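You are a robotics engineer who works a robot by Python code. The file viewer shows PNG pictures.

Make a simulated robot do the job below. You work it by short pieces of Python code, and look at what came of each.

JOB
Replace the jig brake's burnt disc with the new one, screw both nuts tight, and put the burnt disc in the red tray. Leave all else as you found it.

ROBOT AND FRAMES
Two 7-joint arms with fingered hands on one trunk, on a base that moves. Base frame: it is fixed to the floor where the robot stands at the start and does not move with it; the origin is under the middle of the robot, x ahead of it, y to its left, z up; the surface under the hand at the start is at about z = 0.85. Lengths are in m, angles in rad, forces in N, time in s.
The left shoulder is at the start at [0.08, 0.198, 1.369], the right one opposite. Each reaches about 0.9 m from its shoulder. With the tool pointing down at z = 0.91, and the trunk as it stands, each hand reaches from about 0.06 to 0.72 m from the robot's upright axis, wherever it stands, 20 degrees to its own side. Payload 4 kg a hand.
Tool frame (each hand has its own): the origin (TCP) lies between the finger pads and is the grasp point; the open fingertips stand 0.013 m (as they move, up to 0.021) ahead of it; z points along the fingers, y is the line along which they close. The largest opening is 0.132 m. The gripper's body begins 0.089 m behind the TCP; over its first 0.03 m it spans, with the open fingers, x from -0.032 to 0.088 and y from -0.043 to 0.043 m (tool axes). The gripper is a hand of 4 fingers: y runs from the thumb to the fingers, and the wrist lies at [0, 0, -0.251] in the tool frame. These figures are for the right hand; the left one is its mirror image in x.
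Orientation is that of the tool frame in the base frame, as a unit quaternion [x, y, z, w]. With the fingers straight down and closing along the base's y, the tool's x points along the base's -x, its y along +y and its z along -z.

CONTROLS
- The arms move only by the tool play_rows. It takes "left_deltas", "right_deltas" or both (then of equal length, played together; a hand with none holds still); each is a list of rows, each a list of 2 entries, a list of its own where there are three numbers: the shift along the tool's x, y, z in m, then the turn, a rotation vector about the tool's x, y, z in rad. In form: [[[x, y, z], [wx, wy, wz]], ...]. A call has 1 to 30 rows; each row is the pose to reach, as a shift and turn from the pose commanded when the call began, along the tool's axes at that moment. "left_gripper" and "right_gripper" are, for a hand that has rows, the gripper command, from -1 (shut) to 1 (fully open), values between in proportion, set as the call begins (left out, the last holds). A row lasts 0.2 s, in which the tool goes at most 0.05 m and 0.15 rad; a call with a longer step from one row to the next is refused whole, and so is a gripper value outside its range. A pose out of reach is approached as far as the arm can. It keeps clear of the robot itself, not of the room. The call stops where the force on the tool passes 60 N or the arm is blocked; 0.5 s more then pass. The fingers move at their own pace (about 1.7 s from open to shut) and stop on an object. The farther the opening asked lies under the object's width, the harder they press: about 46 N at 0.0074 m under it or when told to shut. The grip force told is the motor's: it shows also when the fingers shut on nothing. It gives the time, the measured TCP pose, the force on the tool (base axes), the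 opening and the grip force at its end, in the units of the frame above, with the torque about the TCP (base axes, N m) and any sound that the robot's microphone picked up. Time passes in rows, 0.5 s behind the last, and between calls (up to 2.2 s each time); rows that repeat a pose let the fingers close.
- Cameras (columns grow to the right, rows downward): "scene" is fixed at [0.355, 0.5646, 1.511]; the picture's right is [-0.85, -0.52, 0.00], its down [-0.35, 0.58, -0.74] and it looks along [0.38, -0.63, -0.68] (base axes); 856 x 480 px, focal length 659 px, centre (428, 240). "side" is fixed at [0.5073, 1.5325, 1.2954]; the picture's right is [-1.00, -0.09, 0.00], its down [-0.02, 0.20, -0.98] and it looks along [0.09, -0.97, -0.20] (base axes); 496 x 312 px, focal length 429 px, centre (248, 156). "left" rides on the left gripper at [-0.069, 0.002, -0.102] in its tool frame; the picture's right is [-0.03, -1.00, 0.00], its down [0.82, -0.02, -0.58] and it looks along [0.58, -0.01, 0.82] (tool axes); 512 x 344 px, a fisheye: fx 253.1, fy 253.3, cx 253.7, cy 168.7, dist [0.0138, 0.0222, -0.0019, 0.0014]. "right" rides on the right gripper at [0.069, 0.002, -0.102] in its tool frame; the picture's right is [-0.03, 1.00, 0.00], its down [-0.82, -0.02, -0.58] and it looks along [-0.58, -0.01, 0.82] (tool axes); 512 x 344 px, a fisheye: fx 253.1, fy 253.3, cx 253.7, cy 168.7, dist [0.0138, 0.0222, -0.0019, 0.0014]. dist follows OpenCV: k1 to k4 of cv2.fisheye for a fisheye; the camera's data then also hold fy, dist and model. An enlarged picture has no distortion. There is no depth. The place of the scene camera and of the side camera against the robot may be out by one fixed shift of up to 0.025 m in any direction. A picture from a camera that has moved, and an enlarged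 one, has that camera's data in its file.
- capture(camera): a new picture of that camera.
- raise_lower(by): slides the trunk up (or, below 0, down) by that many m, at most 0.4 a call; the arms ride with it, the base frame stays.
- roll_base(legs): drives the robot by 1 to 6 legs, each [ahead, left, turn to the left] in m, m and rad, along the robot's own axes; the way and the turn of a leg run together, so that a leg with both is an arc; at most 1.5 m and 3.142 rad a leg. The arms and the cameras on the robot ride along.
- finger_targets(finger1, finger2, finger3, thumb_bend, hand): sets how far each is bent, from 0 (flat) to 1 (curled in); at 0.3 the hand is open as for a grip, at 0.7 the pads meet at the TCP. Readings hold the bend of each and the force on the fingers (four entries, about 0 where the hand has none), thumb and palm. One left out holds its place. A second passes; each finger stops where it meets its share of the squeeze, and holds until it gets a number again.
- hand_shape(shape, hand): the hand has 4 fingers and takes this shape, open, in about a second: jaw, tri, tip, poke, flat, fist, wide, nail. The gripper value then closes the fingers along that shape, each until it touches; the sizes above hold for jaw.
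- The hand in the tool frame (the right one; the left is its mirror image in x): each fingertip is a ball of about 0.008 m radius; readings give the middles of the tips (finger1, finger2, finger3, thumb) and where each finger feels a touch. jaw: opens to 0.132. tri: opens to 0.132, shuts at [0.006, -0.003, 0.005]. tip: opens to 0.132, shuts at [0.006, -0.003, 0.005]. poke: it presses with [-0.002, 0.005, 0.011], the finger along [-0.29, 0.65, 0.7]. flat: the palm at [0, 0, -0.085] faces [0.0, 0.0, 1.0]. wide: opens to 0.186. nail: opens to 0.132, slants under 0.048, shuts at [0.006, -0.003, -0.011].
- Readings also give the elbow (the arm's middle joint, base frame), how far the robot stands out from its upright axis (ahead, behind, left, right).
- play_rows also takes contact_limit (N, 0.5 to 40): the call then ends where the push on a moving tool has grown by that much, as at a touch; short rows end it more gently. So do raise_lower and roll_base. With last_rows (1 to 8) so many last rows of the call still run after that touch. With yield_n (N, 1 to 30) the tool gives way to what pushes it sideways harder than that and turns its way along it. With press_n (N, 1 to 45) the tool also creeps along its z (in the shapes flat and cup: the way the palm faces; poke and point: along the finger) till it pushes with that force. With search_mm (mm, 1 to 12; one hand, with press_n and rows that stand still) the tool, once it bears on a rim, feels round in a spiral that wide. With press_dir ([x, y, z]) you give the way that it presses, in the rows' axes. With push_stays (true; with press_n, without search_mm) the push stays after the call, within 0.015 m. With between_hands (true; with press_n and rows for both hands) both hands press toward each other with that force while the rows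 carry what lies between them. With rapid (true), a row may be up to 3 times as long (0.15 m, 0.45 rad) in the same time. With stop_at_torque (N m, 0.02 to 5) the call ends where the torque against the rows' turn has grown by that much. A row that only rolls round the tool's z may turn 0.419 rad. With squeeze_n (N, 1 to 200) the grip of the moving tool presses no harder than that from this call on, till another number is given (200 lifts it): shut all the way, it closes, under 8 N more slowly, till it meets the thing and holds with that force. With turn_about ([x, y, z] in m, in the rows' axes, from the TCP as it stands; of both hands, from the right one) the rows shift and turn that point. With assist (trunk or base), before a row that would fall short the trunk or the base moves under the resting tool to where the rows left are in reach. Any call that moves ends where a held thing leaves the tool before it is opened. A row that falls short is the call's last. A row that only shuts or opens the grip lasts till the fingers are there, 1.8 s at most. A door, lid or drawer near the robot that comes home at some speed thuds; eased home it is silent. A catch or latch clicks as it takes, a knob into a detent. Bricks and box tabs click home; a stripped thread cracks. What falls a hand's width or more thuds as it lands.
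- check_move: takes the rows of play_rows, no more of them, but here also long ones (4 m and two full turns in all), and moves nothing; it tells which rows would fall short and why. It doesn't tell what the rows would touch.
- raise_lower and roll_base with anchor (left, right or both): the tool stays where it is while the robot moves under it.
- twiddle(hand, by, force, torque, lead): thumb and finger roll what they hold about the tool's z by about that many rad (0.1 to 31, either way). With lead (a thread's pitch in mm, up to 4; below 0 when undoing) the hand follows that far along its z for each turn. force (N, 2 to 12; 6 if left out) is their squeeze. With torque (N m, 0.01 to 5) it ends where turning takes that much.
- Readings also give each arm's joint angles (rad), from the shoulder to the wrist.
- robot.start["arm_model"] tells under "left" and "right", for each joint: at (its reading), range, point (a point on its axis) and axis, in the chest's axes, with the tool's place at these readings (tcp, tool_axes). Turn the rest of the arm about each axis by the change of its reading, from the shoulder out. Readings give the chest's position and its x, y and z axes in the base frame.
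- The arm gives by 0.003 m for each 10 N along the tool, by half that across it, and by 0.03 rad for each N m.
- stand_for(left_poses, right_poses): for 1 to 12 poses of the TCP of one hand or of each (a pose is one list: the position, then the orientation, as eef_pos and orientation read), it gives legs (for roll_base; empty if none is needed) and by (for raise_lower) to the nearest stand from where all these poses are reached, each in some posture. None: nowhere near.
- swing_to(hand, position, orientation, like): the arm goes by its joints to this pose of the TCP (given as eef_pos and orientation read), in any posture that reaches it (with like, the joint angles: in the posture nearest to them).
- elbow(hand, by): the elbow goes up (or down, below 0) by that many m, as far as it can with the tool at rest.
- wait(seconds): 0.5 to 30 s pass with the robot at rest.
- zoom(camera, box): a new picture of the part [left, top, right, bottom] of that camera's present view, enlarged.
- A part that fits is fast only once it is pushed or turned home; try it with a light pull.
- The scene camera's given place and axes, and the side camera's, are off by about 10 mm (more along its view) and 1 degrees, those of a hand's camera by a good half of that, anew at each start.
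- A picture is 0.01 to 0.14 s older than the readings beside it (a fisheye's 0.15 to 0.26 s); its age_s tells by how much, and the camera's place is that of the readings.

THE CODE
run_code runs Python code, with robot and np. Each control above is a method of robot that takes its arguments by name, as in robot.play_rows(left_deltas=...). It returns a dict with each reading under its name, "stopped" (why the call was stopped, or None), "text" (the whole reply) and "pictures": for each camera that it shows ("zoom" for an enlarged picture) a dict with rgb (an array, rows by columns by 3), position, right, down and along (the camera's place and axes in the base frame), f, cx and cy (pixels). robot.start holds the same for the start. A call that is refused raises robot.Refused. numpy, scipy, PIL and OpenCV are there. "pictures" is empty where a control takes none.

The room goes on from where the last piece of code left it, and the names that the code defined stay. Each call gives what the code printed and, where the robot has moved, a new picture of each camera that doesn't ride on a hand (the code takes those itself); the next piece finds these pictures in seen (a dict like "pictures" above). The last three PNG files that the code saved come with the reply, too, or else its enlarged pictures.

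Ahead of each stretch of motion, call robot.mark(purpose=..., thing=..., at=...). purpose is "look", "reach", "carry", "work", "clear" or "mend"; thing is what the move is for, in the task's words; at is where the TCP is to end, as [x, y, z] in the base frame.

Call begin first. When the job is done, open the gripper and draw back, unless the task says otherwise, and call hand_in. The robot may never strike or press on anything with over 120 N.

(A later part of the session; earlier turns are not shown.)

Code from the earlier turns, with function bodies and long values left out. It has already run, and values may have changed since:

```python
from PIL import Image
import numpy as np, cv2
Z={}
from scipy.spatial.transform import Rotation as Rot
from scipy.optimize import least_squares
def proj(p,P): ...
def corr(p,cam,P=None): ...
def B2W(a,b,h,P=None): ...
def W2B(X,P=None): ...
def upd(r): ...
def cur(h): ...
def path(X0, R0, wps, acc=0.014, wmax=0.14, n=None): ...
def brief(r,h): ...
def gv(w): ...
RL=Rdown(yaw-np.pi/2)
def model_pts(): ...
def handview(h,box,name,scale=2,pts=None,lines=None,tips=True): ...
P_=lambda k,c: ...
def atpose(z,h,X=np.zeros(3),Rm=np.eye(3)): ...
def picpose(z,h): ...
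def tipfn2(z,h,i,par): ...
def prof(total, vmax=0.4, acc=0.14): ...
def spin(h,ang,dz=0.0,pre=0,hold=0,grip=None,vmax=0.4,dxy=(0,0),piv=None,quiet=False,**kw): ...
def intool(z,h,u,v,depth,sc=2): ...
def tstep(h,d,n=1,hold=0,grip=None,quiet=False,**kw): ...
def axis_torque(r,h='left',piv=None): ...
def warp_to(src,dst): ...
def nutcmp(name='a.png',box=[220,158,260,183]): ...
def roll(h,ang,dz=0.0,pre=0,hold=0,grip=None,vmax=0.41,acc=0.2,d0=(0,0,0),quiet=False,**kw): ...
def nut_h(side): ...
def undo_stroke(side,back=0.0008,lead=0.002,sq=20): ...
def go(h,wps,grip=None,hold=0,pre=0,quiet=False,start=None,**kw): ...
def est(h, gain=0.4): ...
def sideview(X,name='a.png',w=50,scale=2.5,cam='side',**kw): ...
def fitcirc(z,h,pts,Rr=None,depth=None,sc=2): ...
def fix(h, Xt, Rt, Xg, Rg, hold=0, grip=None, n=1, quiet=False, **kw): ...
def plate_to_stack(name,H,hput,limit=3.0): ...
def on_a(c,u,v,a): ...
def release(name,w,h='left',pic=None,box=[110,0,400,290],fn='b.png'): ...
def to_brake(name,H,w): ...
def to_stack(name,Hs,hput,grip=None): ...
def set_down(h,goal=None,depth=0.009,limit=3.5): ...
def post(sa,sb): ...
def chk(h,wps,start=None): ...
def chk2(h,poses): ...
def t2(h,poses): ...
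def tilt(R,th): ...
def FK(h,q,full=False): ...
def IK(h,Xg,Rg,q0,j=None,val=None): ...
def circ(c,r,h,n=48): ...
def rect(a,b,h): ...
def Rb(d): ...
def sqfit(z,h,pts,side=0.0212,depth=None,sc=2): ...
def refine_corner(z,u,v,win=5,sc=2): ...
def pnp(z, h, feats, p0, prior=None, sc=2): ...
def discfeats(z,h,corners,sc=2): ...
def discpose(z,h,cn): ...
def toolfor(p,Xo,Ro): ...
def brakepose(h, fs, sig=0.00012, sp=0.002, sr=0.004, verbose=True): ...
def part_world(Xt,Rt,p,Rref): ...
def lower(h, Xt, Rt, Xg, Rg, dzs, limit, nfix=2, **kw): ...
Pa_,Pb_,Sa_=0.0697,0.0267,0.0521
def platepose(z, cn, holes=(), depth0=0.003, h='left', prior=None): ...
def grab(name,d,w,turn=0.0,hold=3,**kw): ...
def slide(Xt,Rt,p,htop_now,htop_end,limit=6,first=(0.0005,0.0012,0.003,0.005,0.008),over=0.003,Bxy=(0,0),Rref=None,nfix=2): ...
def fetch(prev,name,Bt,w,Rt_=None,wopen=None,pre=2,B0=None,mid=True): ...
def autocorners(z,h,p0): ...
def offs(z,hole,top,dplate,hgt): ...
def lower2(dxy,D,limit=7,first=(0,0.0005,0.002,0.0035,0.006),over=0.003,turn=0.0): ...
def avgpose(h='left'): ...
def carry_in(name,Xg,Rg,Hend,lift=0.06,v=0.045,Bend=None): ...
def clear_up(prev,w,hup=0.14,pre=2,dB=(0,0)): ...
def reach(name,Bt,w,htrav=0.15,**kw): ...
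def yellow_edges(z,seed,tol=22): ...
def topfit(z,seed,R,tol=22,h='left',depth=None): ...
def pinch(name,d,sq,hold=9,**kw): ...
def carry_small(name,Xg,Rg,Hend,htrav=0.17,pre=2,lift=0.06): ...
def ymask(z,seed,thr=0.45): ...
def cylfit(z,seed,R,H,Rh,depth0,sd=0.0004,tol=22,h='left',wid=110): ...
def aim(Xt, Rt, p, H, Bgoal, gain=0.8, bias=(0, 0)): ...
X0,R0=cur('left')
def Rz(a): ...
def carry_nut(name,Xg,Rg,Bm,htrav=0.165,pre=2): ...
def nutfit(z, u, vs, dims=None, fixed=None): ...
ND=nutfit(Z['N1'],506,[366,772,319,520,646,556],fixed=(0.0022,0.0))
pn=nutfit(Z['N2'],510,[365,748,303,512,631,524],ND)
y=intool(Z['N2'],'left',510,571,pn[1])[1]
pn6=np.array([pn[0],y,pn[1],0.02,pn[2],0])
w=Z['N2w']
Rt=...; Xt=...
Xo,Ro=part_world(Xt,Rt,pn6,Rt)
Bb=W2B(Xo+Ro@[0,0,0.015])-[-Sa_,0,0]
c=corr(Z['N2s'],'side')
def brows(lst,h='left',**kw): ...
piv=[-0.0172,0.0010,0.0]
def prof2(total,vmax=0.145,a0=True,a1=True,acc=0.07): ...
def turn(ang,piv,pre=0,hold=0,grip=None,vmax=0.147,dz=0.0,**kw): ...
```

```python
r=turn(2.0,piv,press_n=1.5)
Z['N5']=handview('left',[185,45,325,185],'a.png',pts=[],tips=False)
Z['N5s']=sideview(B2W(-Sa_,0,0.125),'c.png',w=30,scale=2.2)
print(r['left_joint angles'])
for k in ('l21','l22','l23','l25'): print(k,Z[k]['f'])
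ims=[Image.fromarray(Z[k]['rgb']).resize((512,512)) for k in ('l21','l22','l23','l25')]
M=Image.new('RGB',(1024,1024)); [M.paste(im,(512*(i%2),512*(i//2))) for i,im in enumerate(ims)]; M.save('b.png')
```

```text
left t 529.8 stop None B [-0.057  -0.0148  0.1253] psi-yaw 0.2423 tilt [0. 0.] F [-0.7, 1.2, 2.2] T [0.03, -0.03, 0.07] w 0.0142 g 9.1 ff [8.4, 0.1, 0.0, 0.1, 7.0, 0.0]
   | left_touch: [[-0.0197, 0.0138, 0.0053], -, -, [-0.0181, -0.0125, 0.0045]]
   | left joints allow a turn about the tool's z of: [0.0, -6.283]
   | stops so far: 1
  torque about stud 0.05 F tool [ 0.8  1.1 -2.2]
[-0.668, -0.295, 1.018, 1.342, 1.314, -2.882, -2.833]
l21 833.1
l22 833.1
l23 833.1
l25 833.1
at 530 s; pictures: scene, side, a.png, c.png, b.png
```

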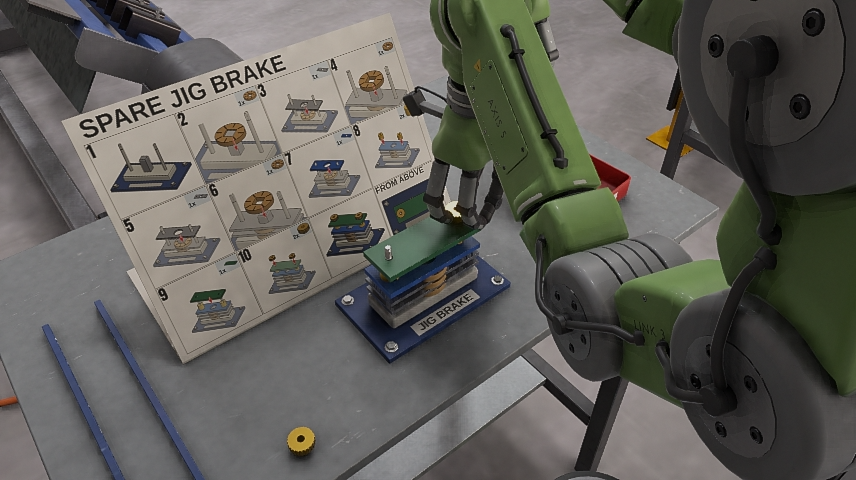

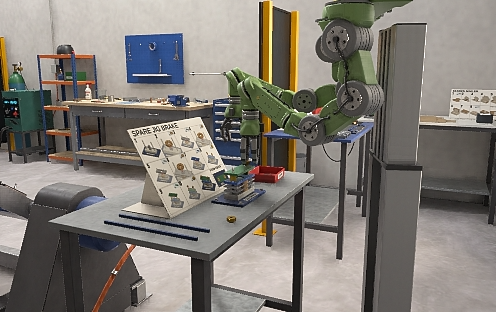

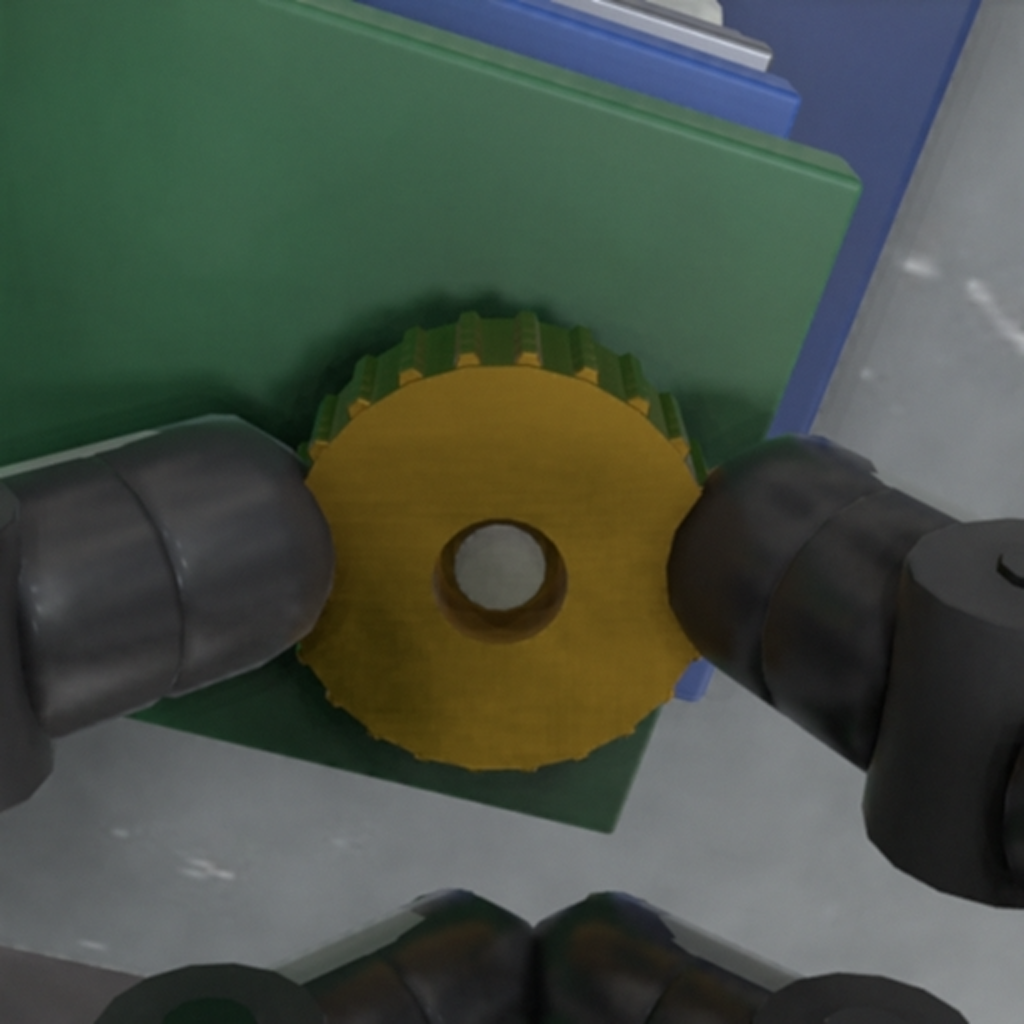

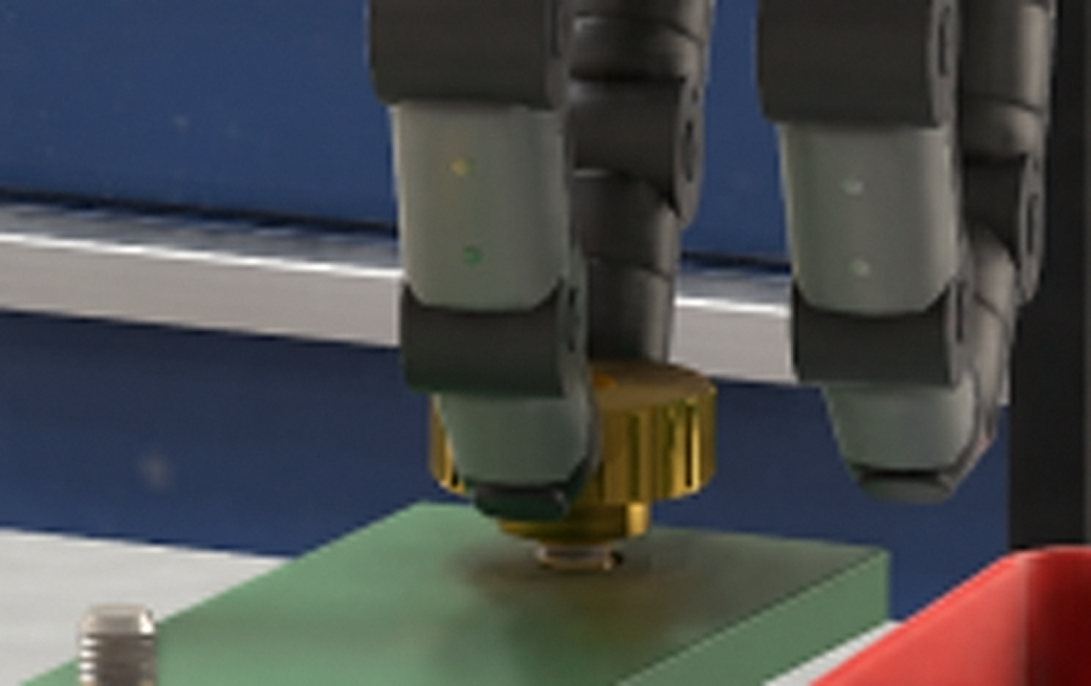

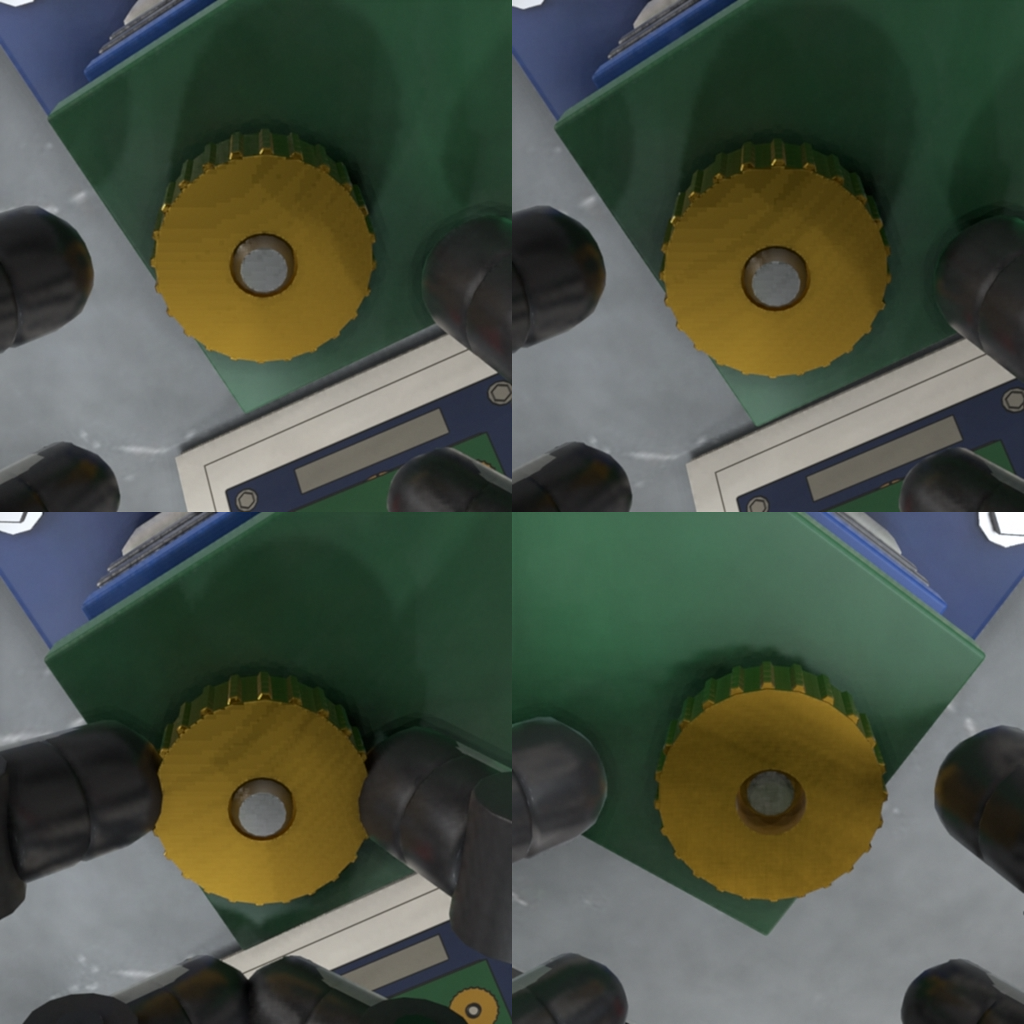

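```python
def windback(d0,ang,w,pre=2,nshift=2):
    d0=np.array(d0,float); rs=[[[0,0,0],[0,0,0]]]*pre; a0=0
    for i in range(nshift):
        rs.append([list(map(float,d0*(i+1)/nshift)),[0,0,0.0]])
    for t in prof(ang,0.41,0.2): rs.append([list(map(float,d0)),[0,0,float(t)]])
    t=robot.check_move(left_deltas=rs)['text']
    if 'every row' not in t: raise RuntimeError(t)
    r=upd(robot.play_rows(left_deltas=rs,left_gripper=gv(w))); brief(r,'left'); return r
T=intool(Z['N5'],'left',500,580,0.003); print(T)
robot.mark(purpose='work',thing='right nut',at=list(map(float,B2W(-Sa_,0,0.122))))
r=windback([T[0],T[1],0.0025],-6.15,0.037)
Z['N6']=handview('left',[185,75,325,215],'a.png',pts=[],tips=True)
Z['N6s']=sideview(B2W(-Sa_,0,0.125),'c.png',w=30,scale=2.2)
```

```text
[-0.0169  0.0015  0.003 ]
left t 535.4 stop None B [-0.0517  0.0015  0.1235] psi-yaw 0.112 tilt [-0.0055  0.0047] F [-0.2, 0.1, -0.3] T [0.0, 0.04, -0.01] w 0.0381 g 0.1 ff [0.1, 0.0, 0.0, 0.1, 0.1, 0.0]
   | left joints allow a turn about the tool's z of: [6.283, -0.175]
   | stops so far: 1
at 535 s; pictures: scene, side, a.png, c.png
```

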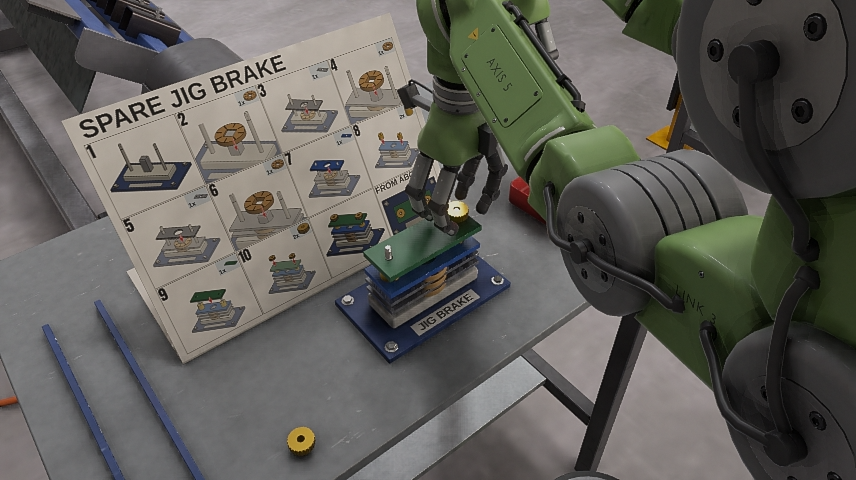

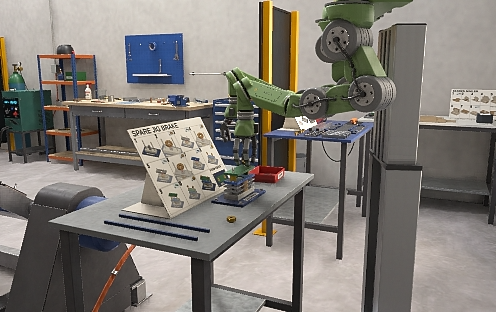

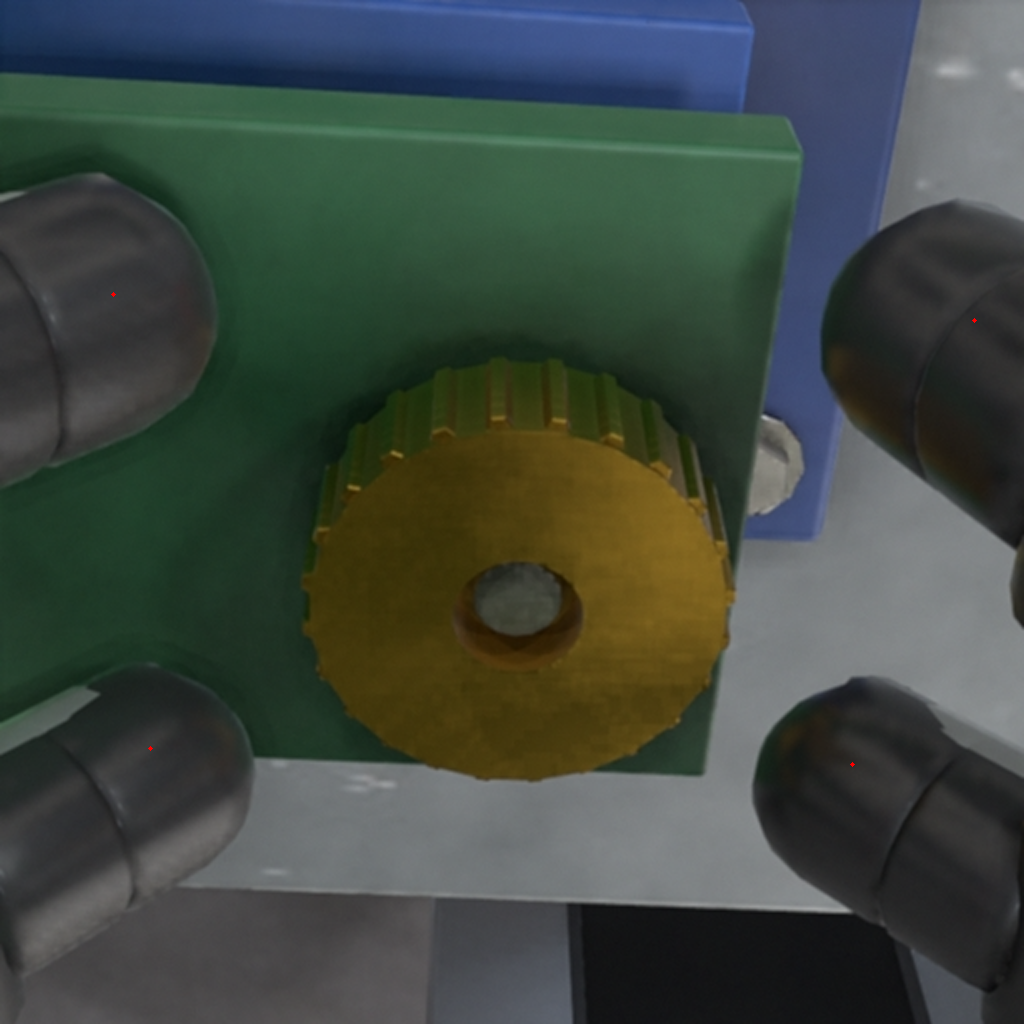

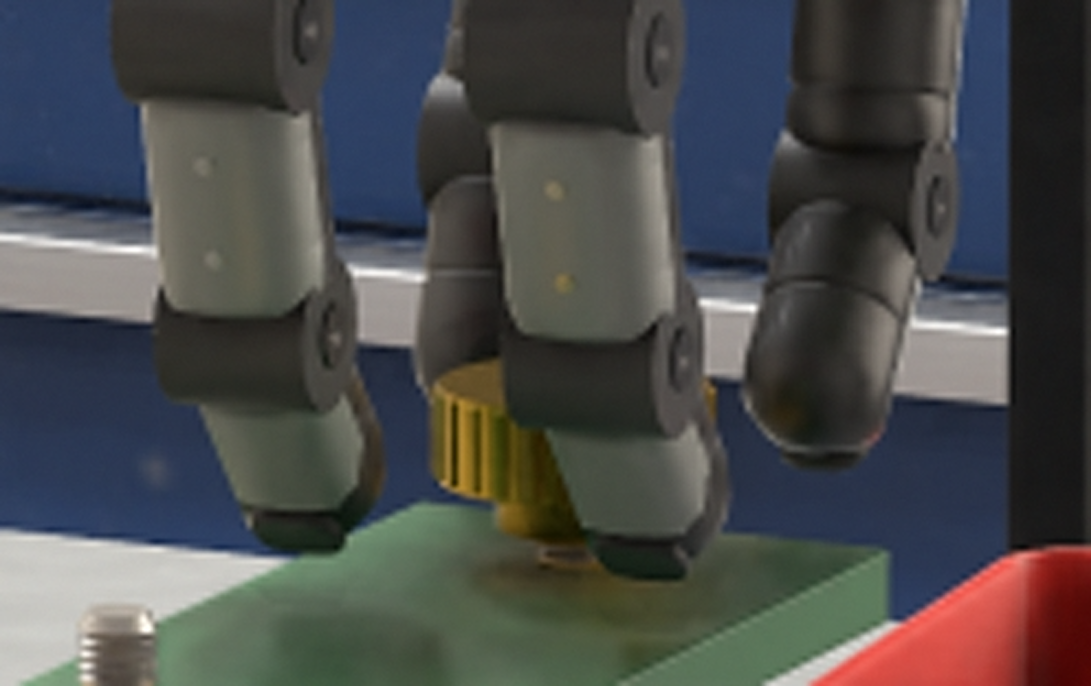

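```python
z=Z['N6']; a,res=fitcirc(z,'left',[(308,600),(729,610),(527,430),(510,777),(372,478),(680,490),(368,722),(668,730)],Rr=0.0138); print(a,res)
T=intool(z,'left',517,616,a[2]); print(T)
assert np.abs(T[:2]).max()<0.003
r=roll('left',6.1,dz=0.0012,pre=4,grip=-1,d0=(T[0],T[1],max(-0.001,min(0.002,a[2]-0.0003))),squeeze_n=20)
Z['N7']=handview('left',[185,75,325,215],'a.png',pts=[],tips=False)
Z['N7s']=sideview(B2W(-Sa_,0,0.125),'c.png',w=30,scale=2.2)
```

```text
[ 0.0007 -0.0003  0.0001] 0.00023372794666676362
[ 0.0007 -0.      0.0001]
left t 541.6 stop None B [-0.0512  0.0001  0.1223] psi-yaw 0.2964 tilt [0.0021 0.004 ] F [1.8, 0.7, 1.5] T [0.02, 0.0, 0.04] w 0.0 g 20.0 ff [0.1, 0.0, 0.1, 0.0, 0.1, 0.0]
   | left joints allow a turn about the tool's z of: [0.175, -6.283]
   | stops so far: 1
at 542 s; pictures: scene, side, a.png, c.png
```

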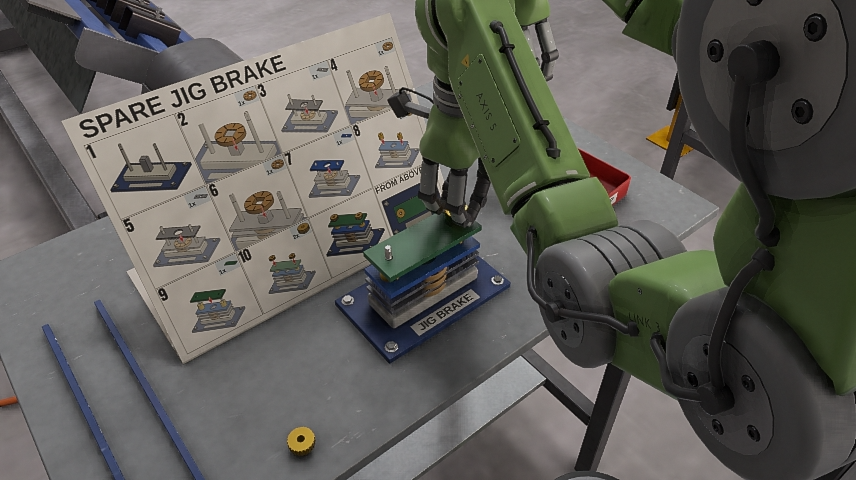

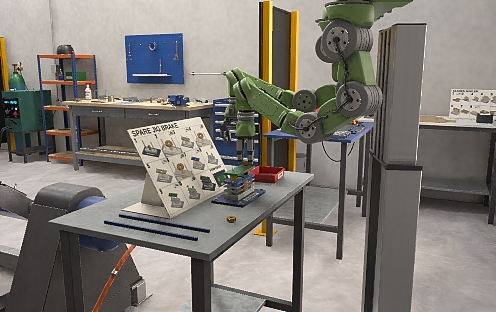

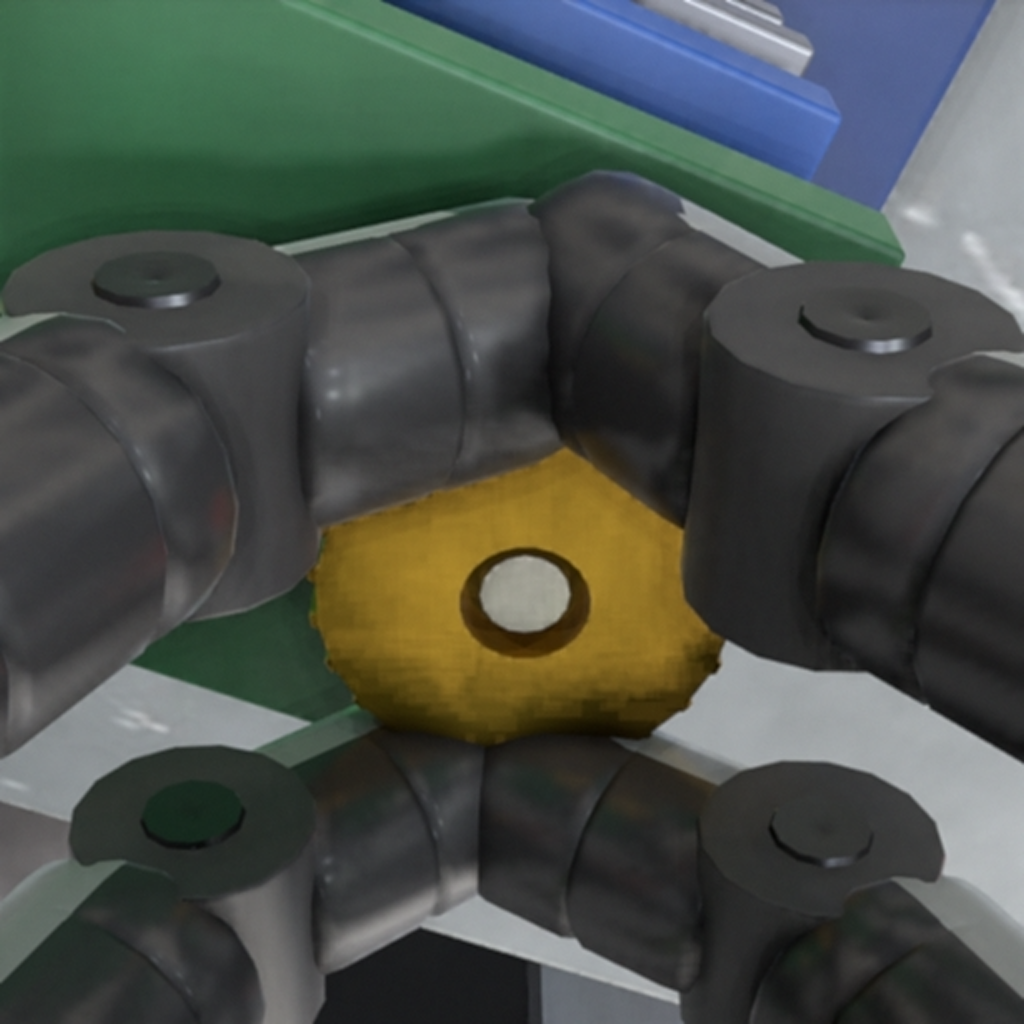

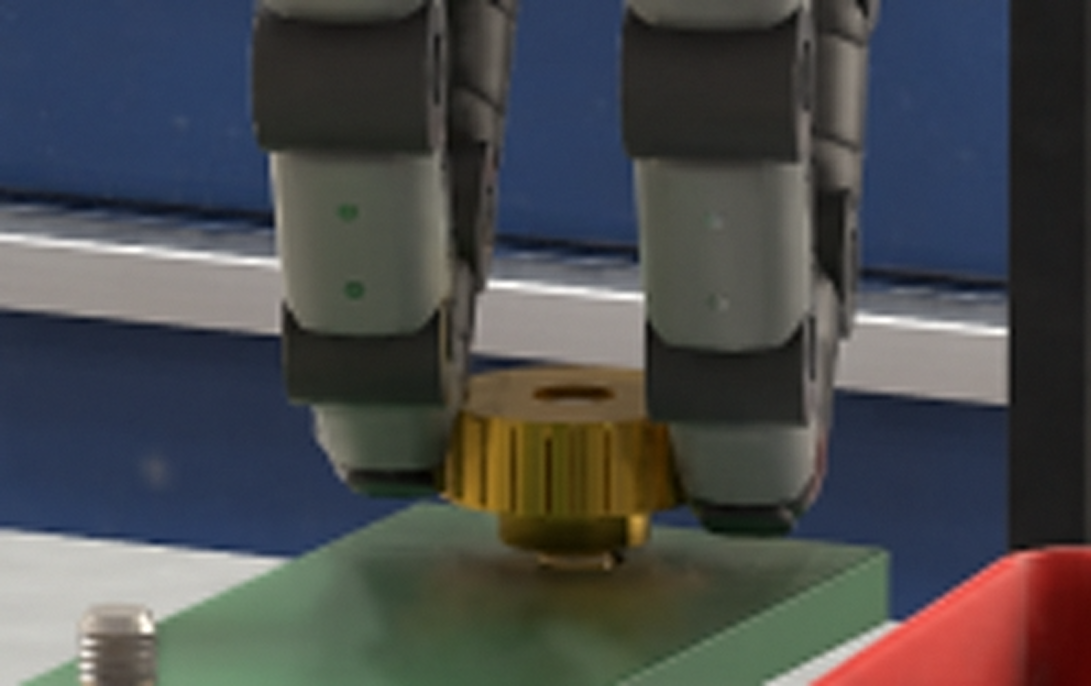

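```python
def nut_top(side,name=None):
    # height of the nut's top from the dark bore seen by the side camera
    X=B2W({'L':1,'R':-1}[side]*Sa_,0,0.125); z=sideview(X,name or 'tmp.jpg',w=30,scale=2.2); return z
def cycle(ang=6.1,w=0.024,dz=0.0012):
    r=roll('left',-ang,dz=-dz,pre=2,grip=gv(w),quiet=True); assert not r['stopped'],r['stopped']
    r=roll('left',ang,dz=dz,pre=3,grip=-1,squeeze_n=20); return r
r=cycle(); Z['N8s']=nut_top('R','a.png')
Z['N8']=handview('left',[185,75,325,215],'b.png',pts=[],tips=False)
```

```text
left t 551.8 stop None B [-0.0524 -0.0001  0.1223] psi-yaw 0.2924 tilt [0.0021 0.0059] F [1.3, 0.2, 2.0] T [0.01, -0.01, -0.01] w 0.0 g 19.0 ff [0.0, 0.0, 0.1, 0.0, 0.0, 0.0]
   | left joints allow a turn about the tool's z of: [0.175, -6.283]
   | stops so far: 1
at 552 s; pictures: scene, side, a.png, b.png
```

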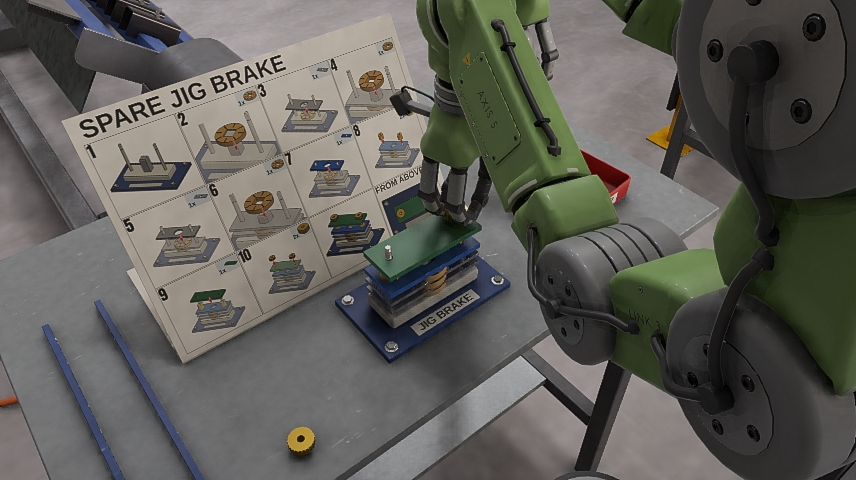

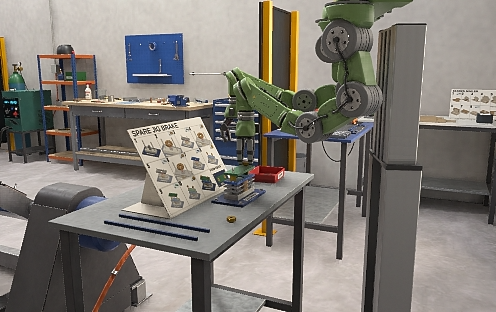

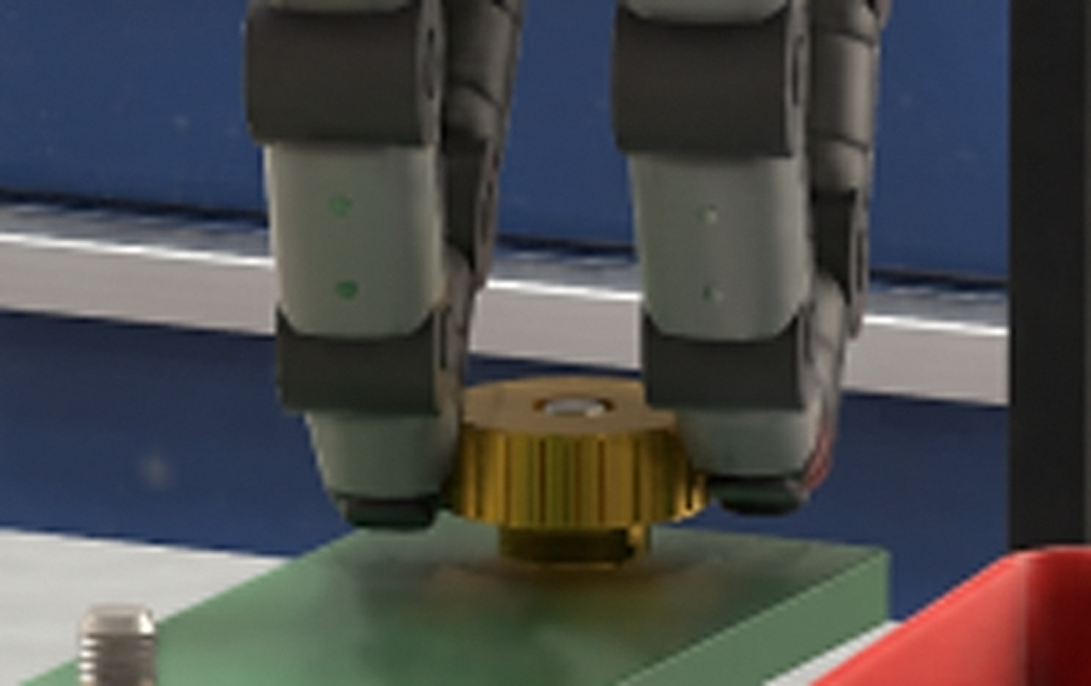

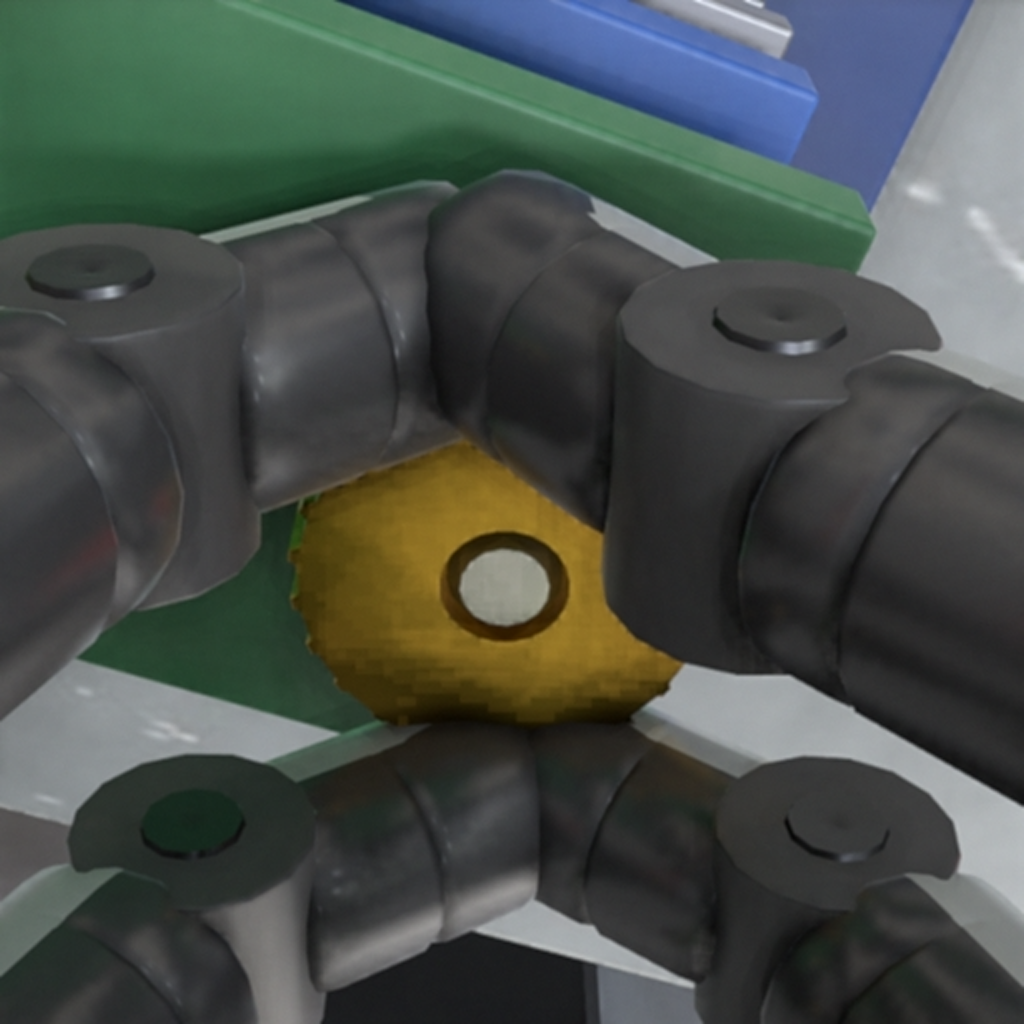

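```python
r=roll('left',-6.1,dz=-0.0004,pre=2,grip=gv(0.024),quiet=True); assert not r['stopped']
r=roll('left',6.1,dz=0.0012,pre=3,grip=-1,squeeze_n=20)
Z['N9s']=nut_top('R','a.png')
Z['N9']=handview('left',[185,75,325,215],'b.png',pts=[],tips=False)
_=nutcmp('c.png')
```

```text
left t 561.9 stop None B [-0.0525  0.0005  0.1226] psi-yaw 0.2984 tilt [0.0001 0.004 ] F [1.7, 1.6, -0.3] T [-0.01, -0.02, 0.0] w 0.0001 g 14.0 ff [0.0, 0.0, 0.0, 0.0, 0.1, 0.0]
   | left joints allow a turn about the tool's z of: [0.175, -6.283]
   | stops so far: 1
px per mm (x2) 7.103078121049236
at 562 s; pictures: scene, side, a.png, b.png, c.png
```

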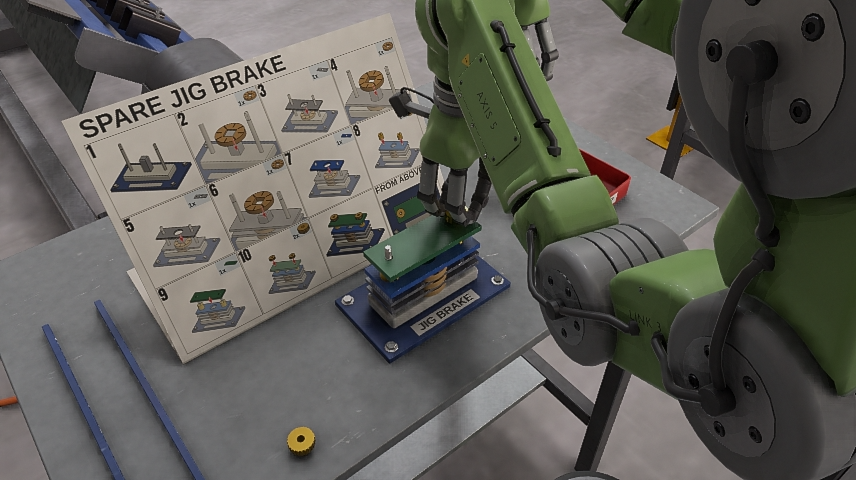

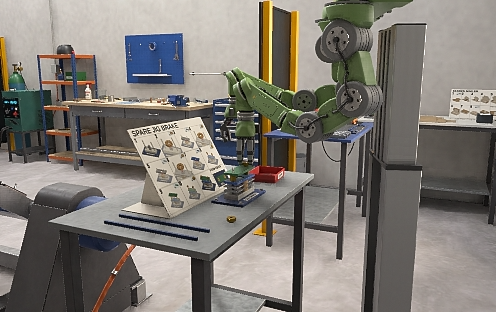

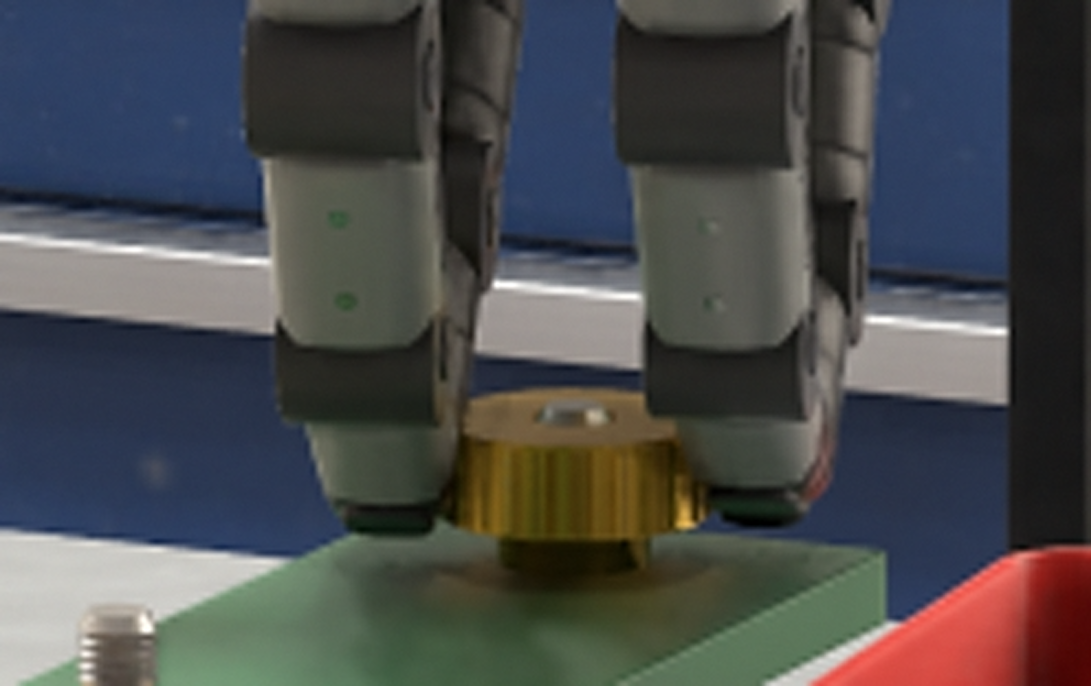

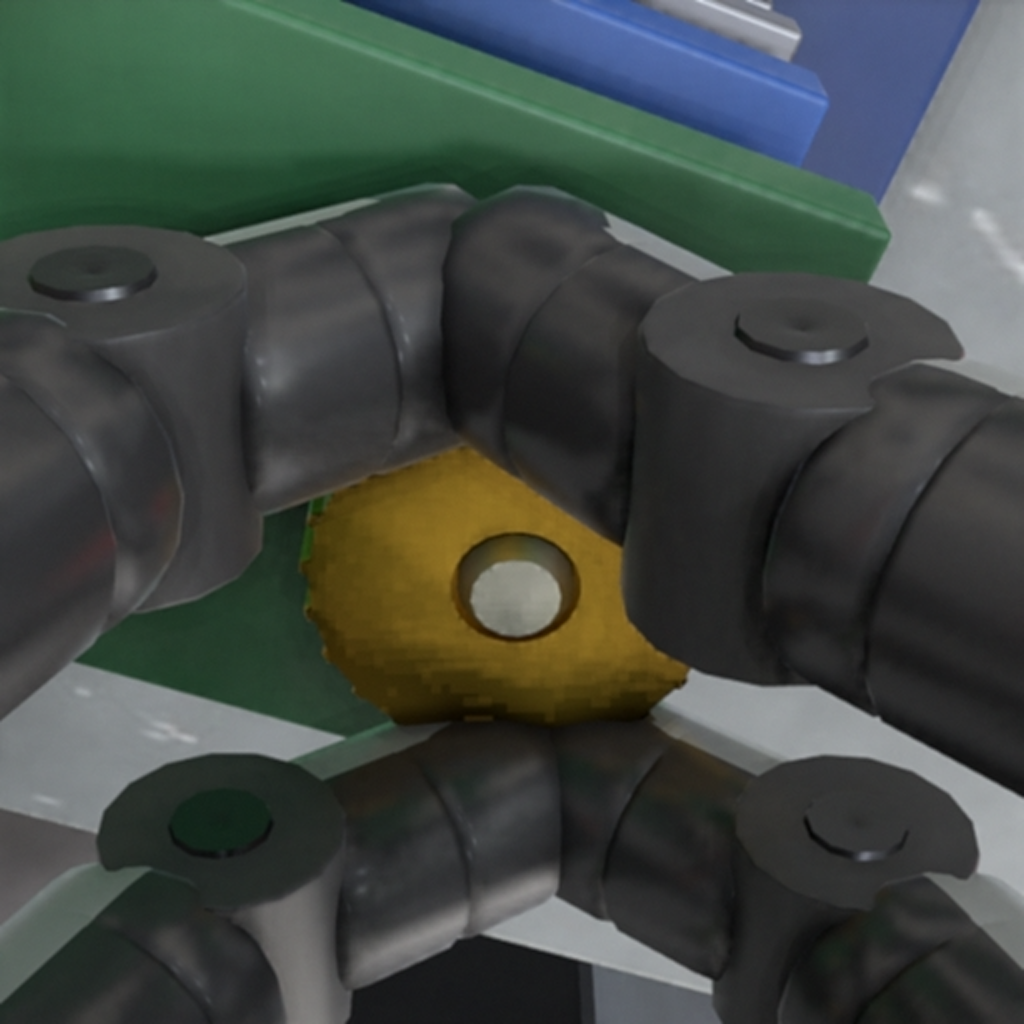

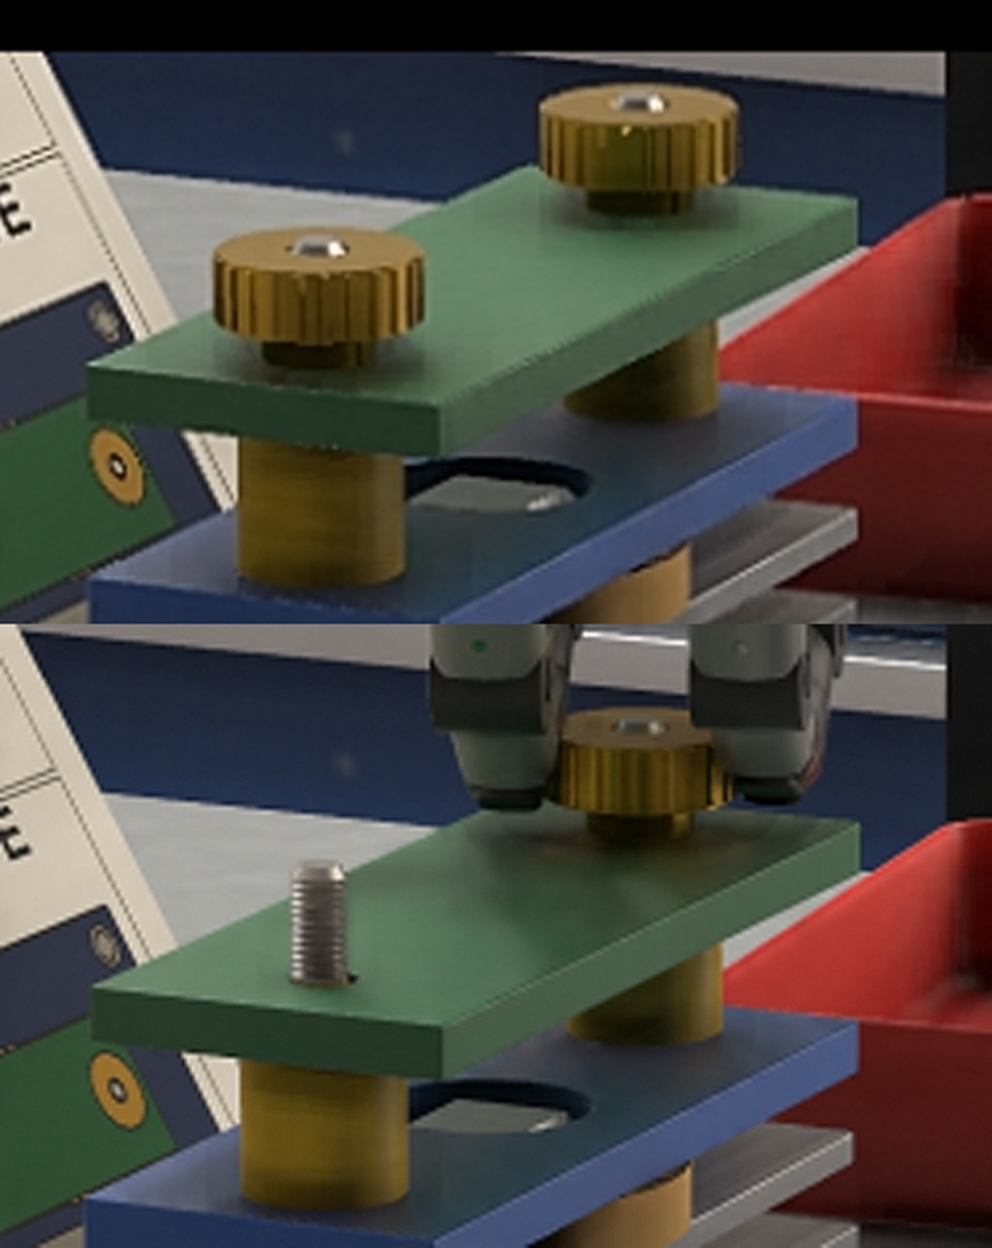

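```python
robot.mark(purpose='clear',thing='right nut',at=list(map(float,B2W(-Sa_,0,0.15))))
r=roll('left',-2.6,dz=-0.03,pre=2,grip=gv(0.044)); assert not r['stopped']
X0,R0=avgpose(); Bt=(0.254,-0.0855,0.0175)
robot.mark(purpose='reach',thing='left nut',at=list(map(float,B2W(*Bt))))
tot=Rot.from_matrix(RL.T@R0).as_rotvec(); print(tot)
r=go('left',[(B2W(0.13,-0.06,0.15),RL@Rz(tot[2]*0.42),0.045,0.05),(B2W(Bt[0],Bt[1],Bt[2]+0.055),RL@Rz(tot[2]*0.06),0.04,0.025),(B2W(*Bt),RL,0.016,0)],hold=3,start=(X0,R0))
Z['M0']=handview('left',[185,45,325,185],'a.png',pts=[])
```

```text
Traceback (most recent call last):
  File "code165", line 2, in <module>
    r=roll('left',-2.6,dz=-0.03,pre=2,grip=gv(0.044)); assert not r['stopped']
  File "code44", line 10, in roll
    r=upd(robot.play_rows(**k,**kw))
          ~~~~~~~~~~~~~~~^^^^^^^^^^
Refused: row 4 steps farther than a row can; nothing moved
at 562 s; pictures: scene, side
```

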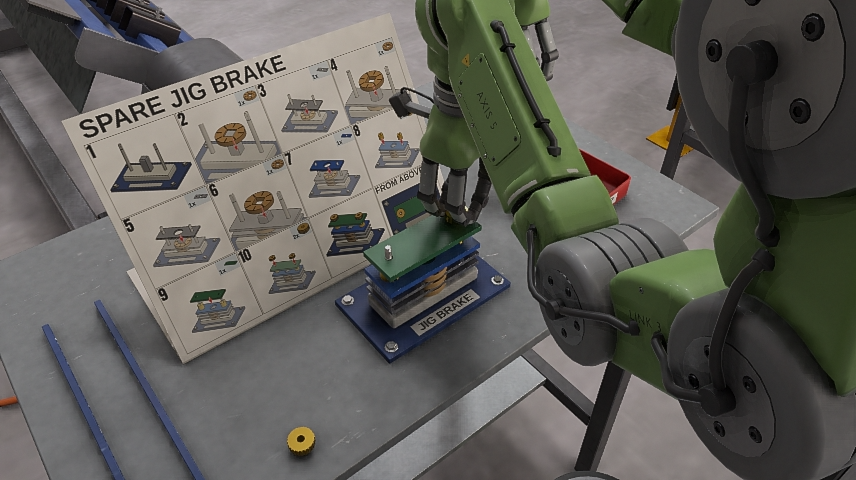

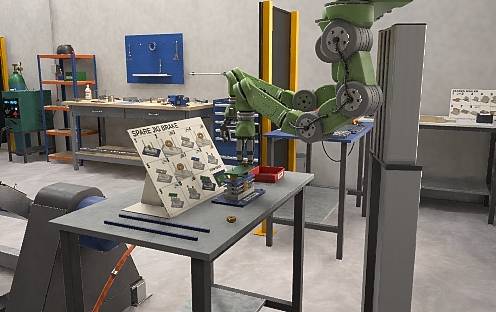

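```python
def unwind_go(a0,wps,grip,pre=2,hold=3,start=None):
    X0,R0=start or avgpose(); rs=[[[0,0,0],[0,0,0]]]*pre
    n=int(np.ceil(abs(a0)/0.41))+1; v=np.full(n,1.0); v[0]=0.5; v[-1]=0.6; ts=np.cumsum(v)/v.sum()*a0
    rs+=[[[0,0,0],[0,0,float(t)]] for t in ts]
    R1=R0@Rz(a0); pp=path(X0,R1,wps); last=a0
    for X,Rm in pp+[pp[-1]]*hold:
        w=Rot.from_matrix(R0.T@Rm).as_rotvec(); th=np.linalg.norm(w)
        cands=[w+k*2*np.pi*w/th for k in (-1,0,1)]; w=min(cands,key=lambda c:abs(c[2]-last)); last=w[2]
        rs.append([list(map(float,R0.T@(X-X0))),list(map(float,w))])
    print(len(rs),'rows'); assert len(rs)<=30
    t=robot.check_move(left_deltas=rs)['text']
    if 'every row' not in t: raise RuntimeError(t)
    r=upd(robot.play_rows(left_deltas=rs,left_gripper=grip)); brief(r,'left'); return r
X0,R0=avgpose(); Bt=(0.254,-0.0855,0.0175)
tot=Rot.from_matrix(RL.T@R0).as_rotvec()[2]%(2*np.pi); print(tot); a0=-2.9; rest=tot+a0
robot.mark(purpose='reach',thing='left nut',at=list(map(float,B2W(*Bt))))
r=unwind_go(a0,[(X0+[0,0,0.034],RL@Rz(rest*0.88),0.02,0.016),(B2W(0.13,-0.06,0.15),RL@Rz(rest*0.42),0.045,0.05),(B2W(Bt[0],Bt[1],Bt[2]+0.055),RL@Rz(rest*0.05),0.045,0.025),(B2W(*Bt),RL,0.02,0)],gv(0.044),pre=1,hold=2,start=(X0,R0))
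Z['M0']=handview('left',[185,45,325,185],'a.png',pts=[])
```

```text
4.415102554538728
29 rows
left t 567.7 stop stopped in row 23 (right hand): the arm was blocked; the commanded pose is now the measured one B [ 0.216  -0.0779  0.0937] psi-yaw -1.8086 tilt [-0.0095 -0.0119] F [-0.5, -0.7, 0.5] T [0.01, 0.02, 0.01] w 0.0449 g 0.2 ff [0.0, 0.1, 0.0, 0.0, 0.0, 0.1]
   | left joints allow a turn about the tool's z of: [3.491, -0.175]
   | the left upper arm leant on something, up to 78 N
   | hardest press of base, trunk or arm so far: 76 N
   | stops so far: 2
   | stopped in row 23 (right hand): the arm was blocked; the commanded pose is now the measured one
at 568 s; hardest press of base, trunk or arm so far: 76 N; pictures: scene, side, a.png
```

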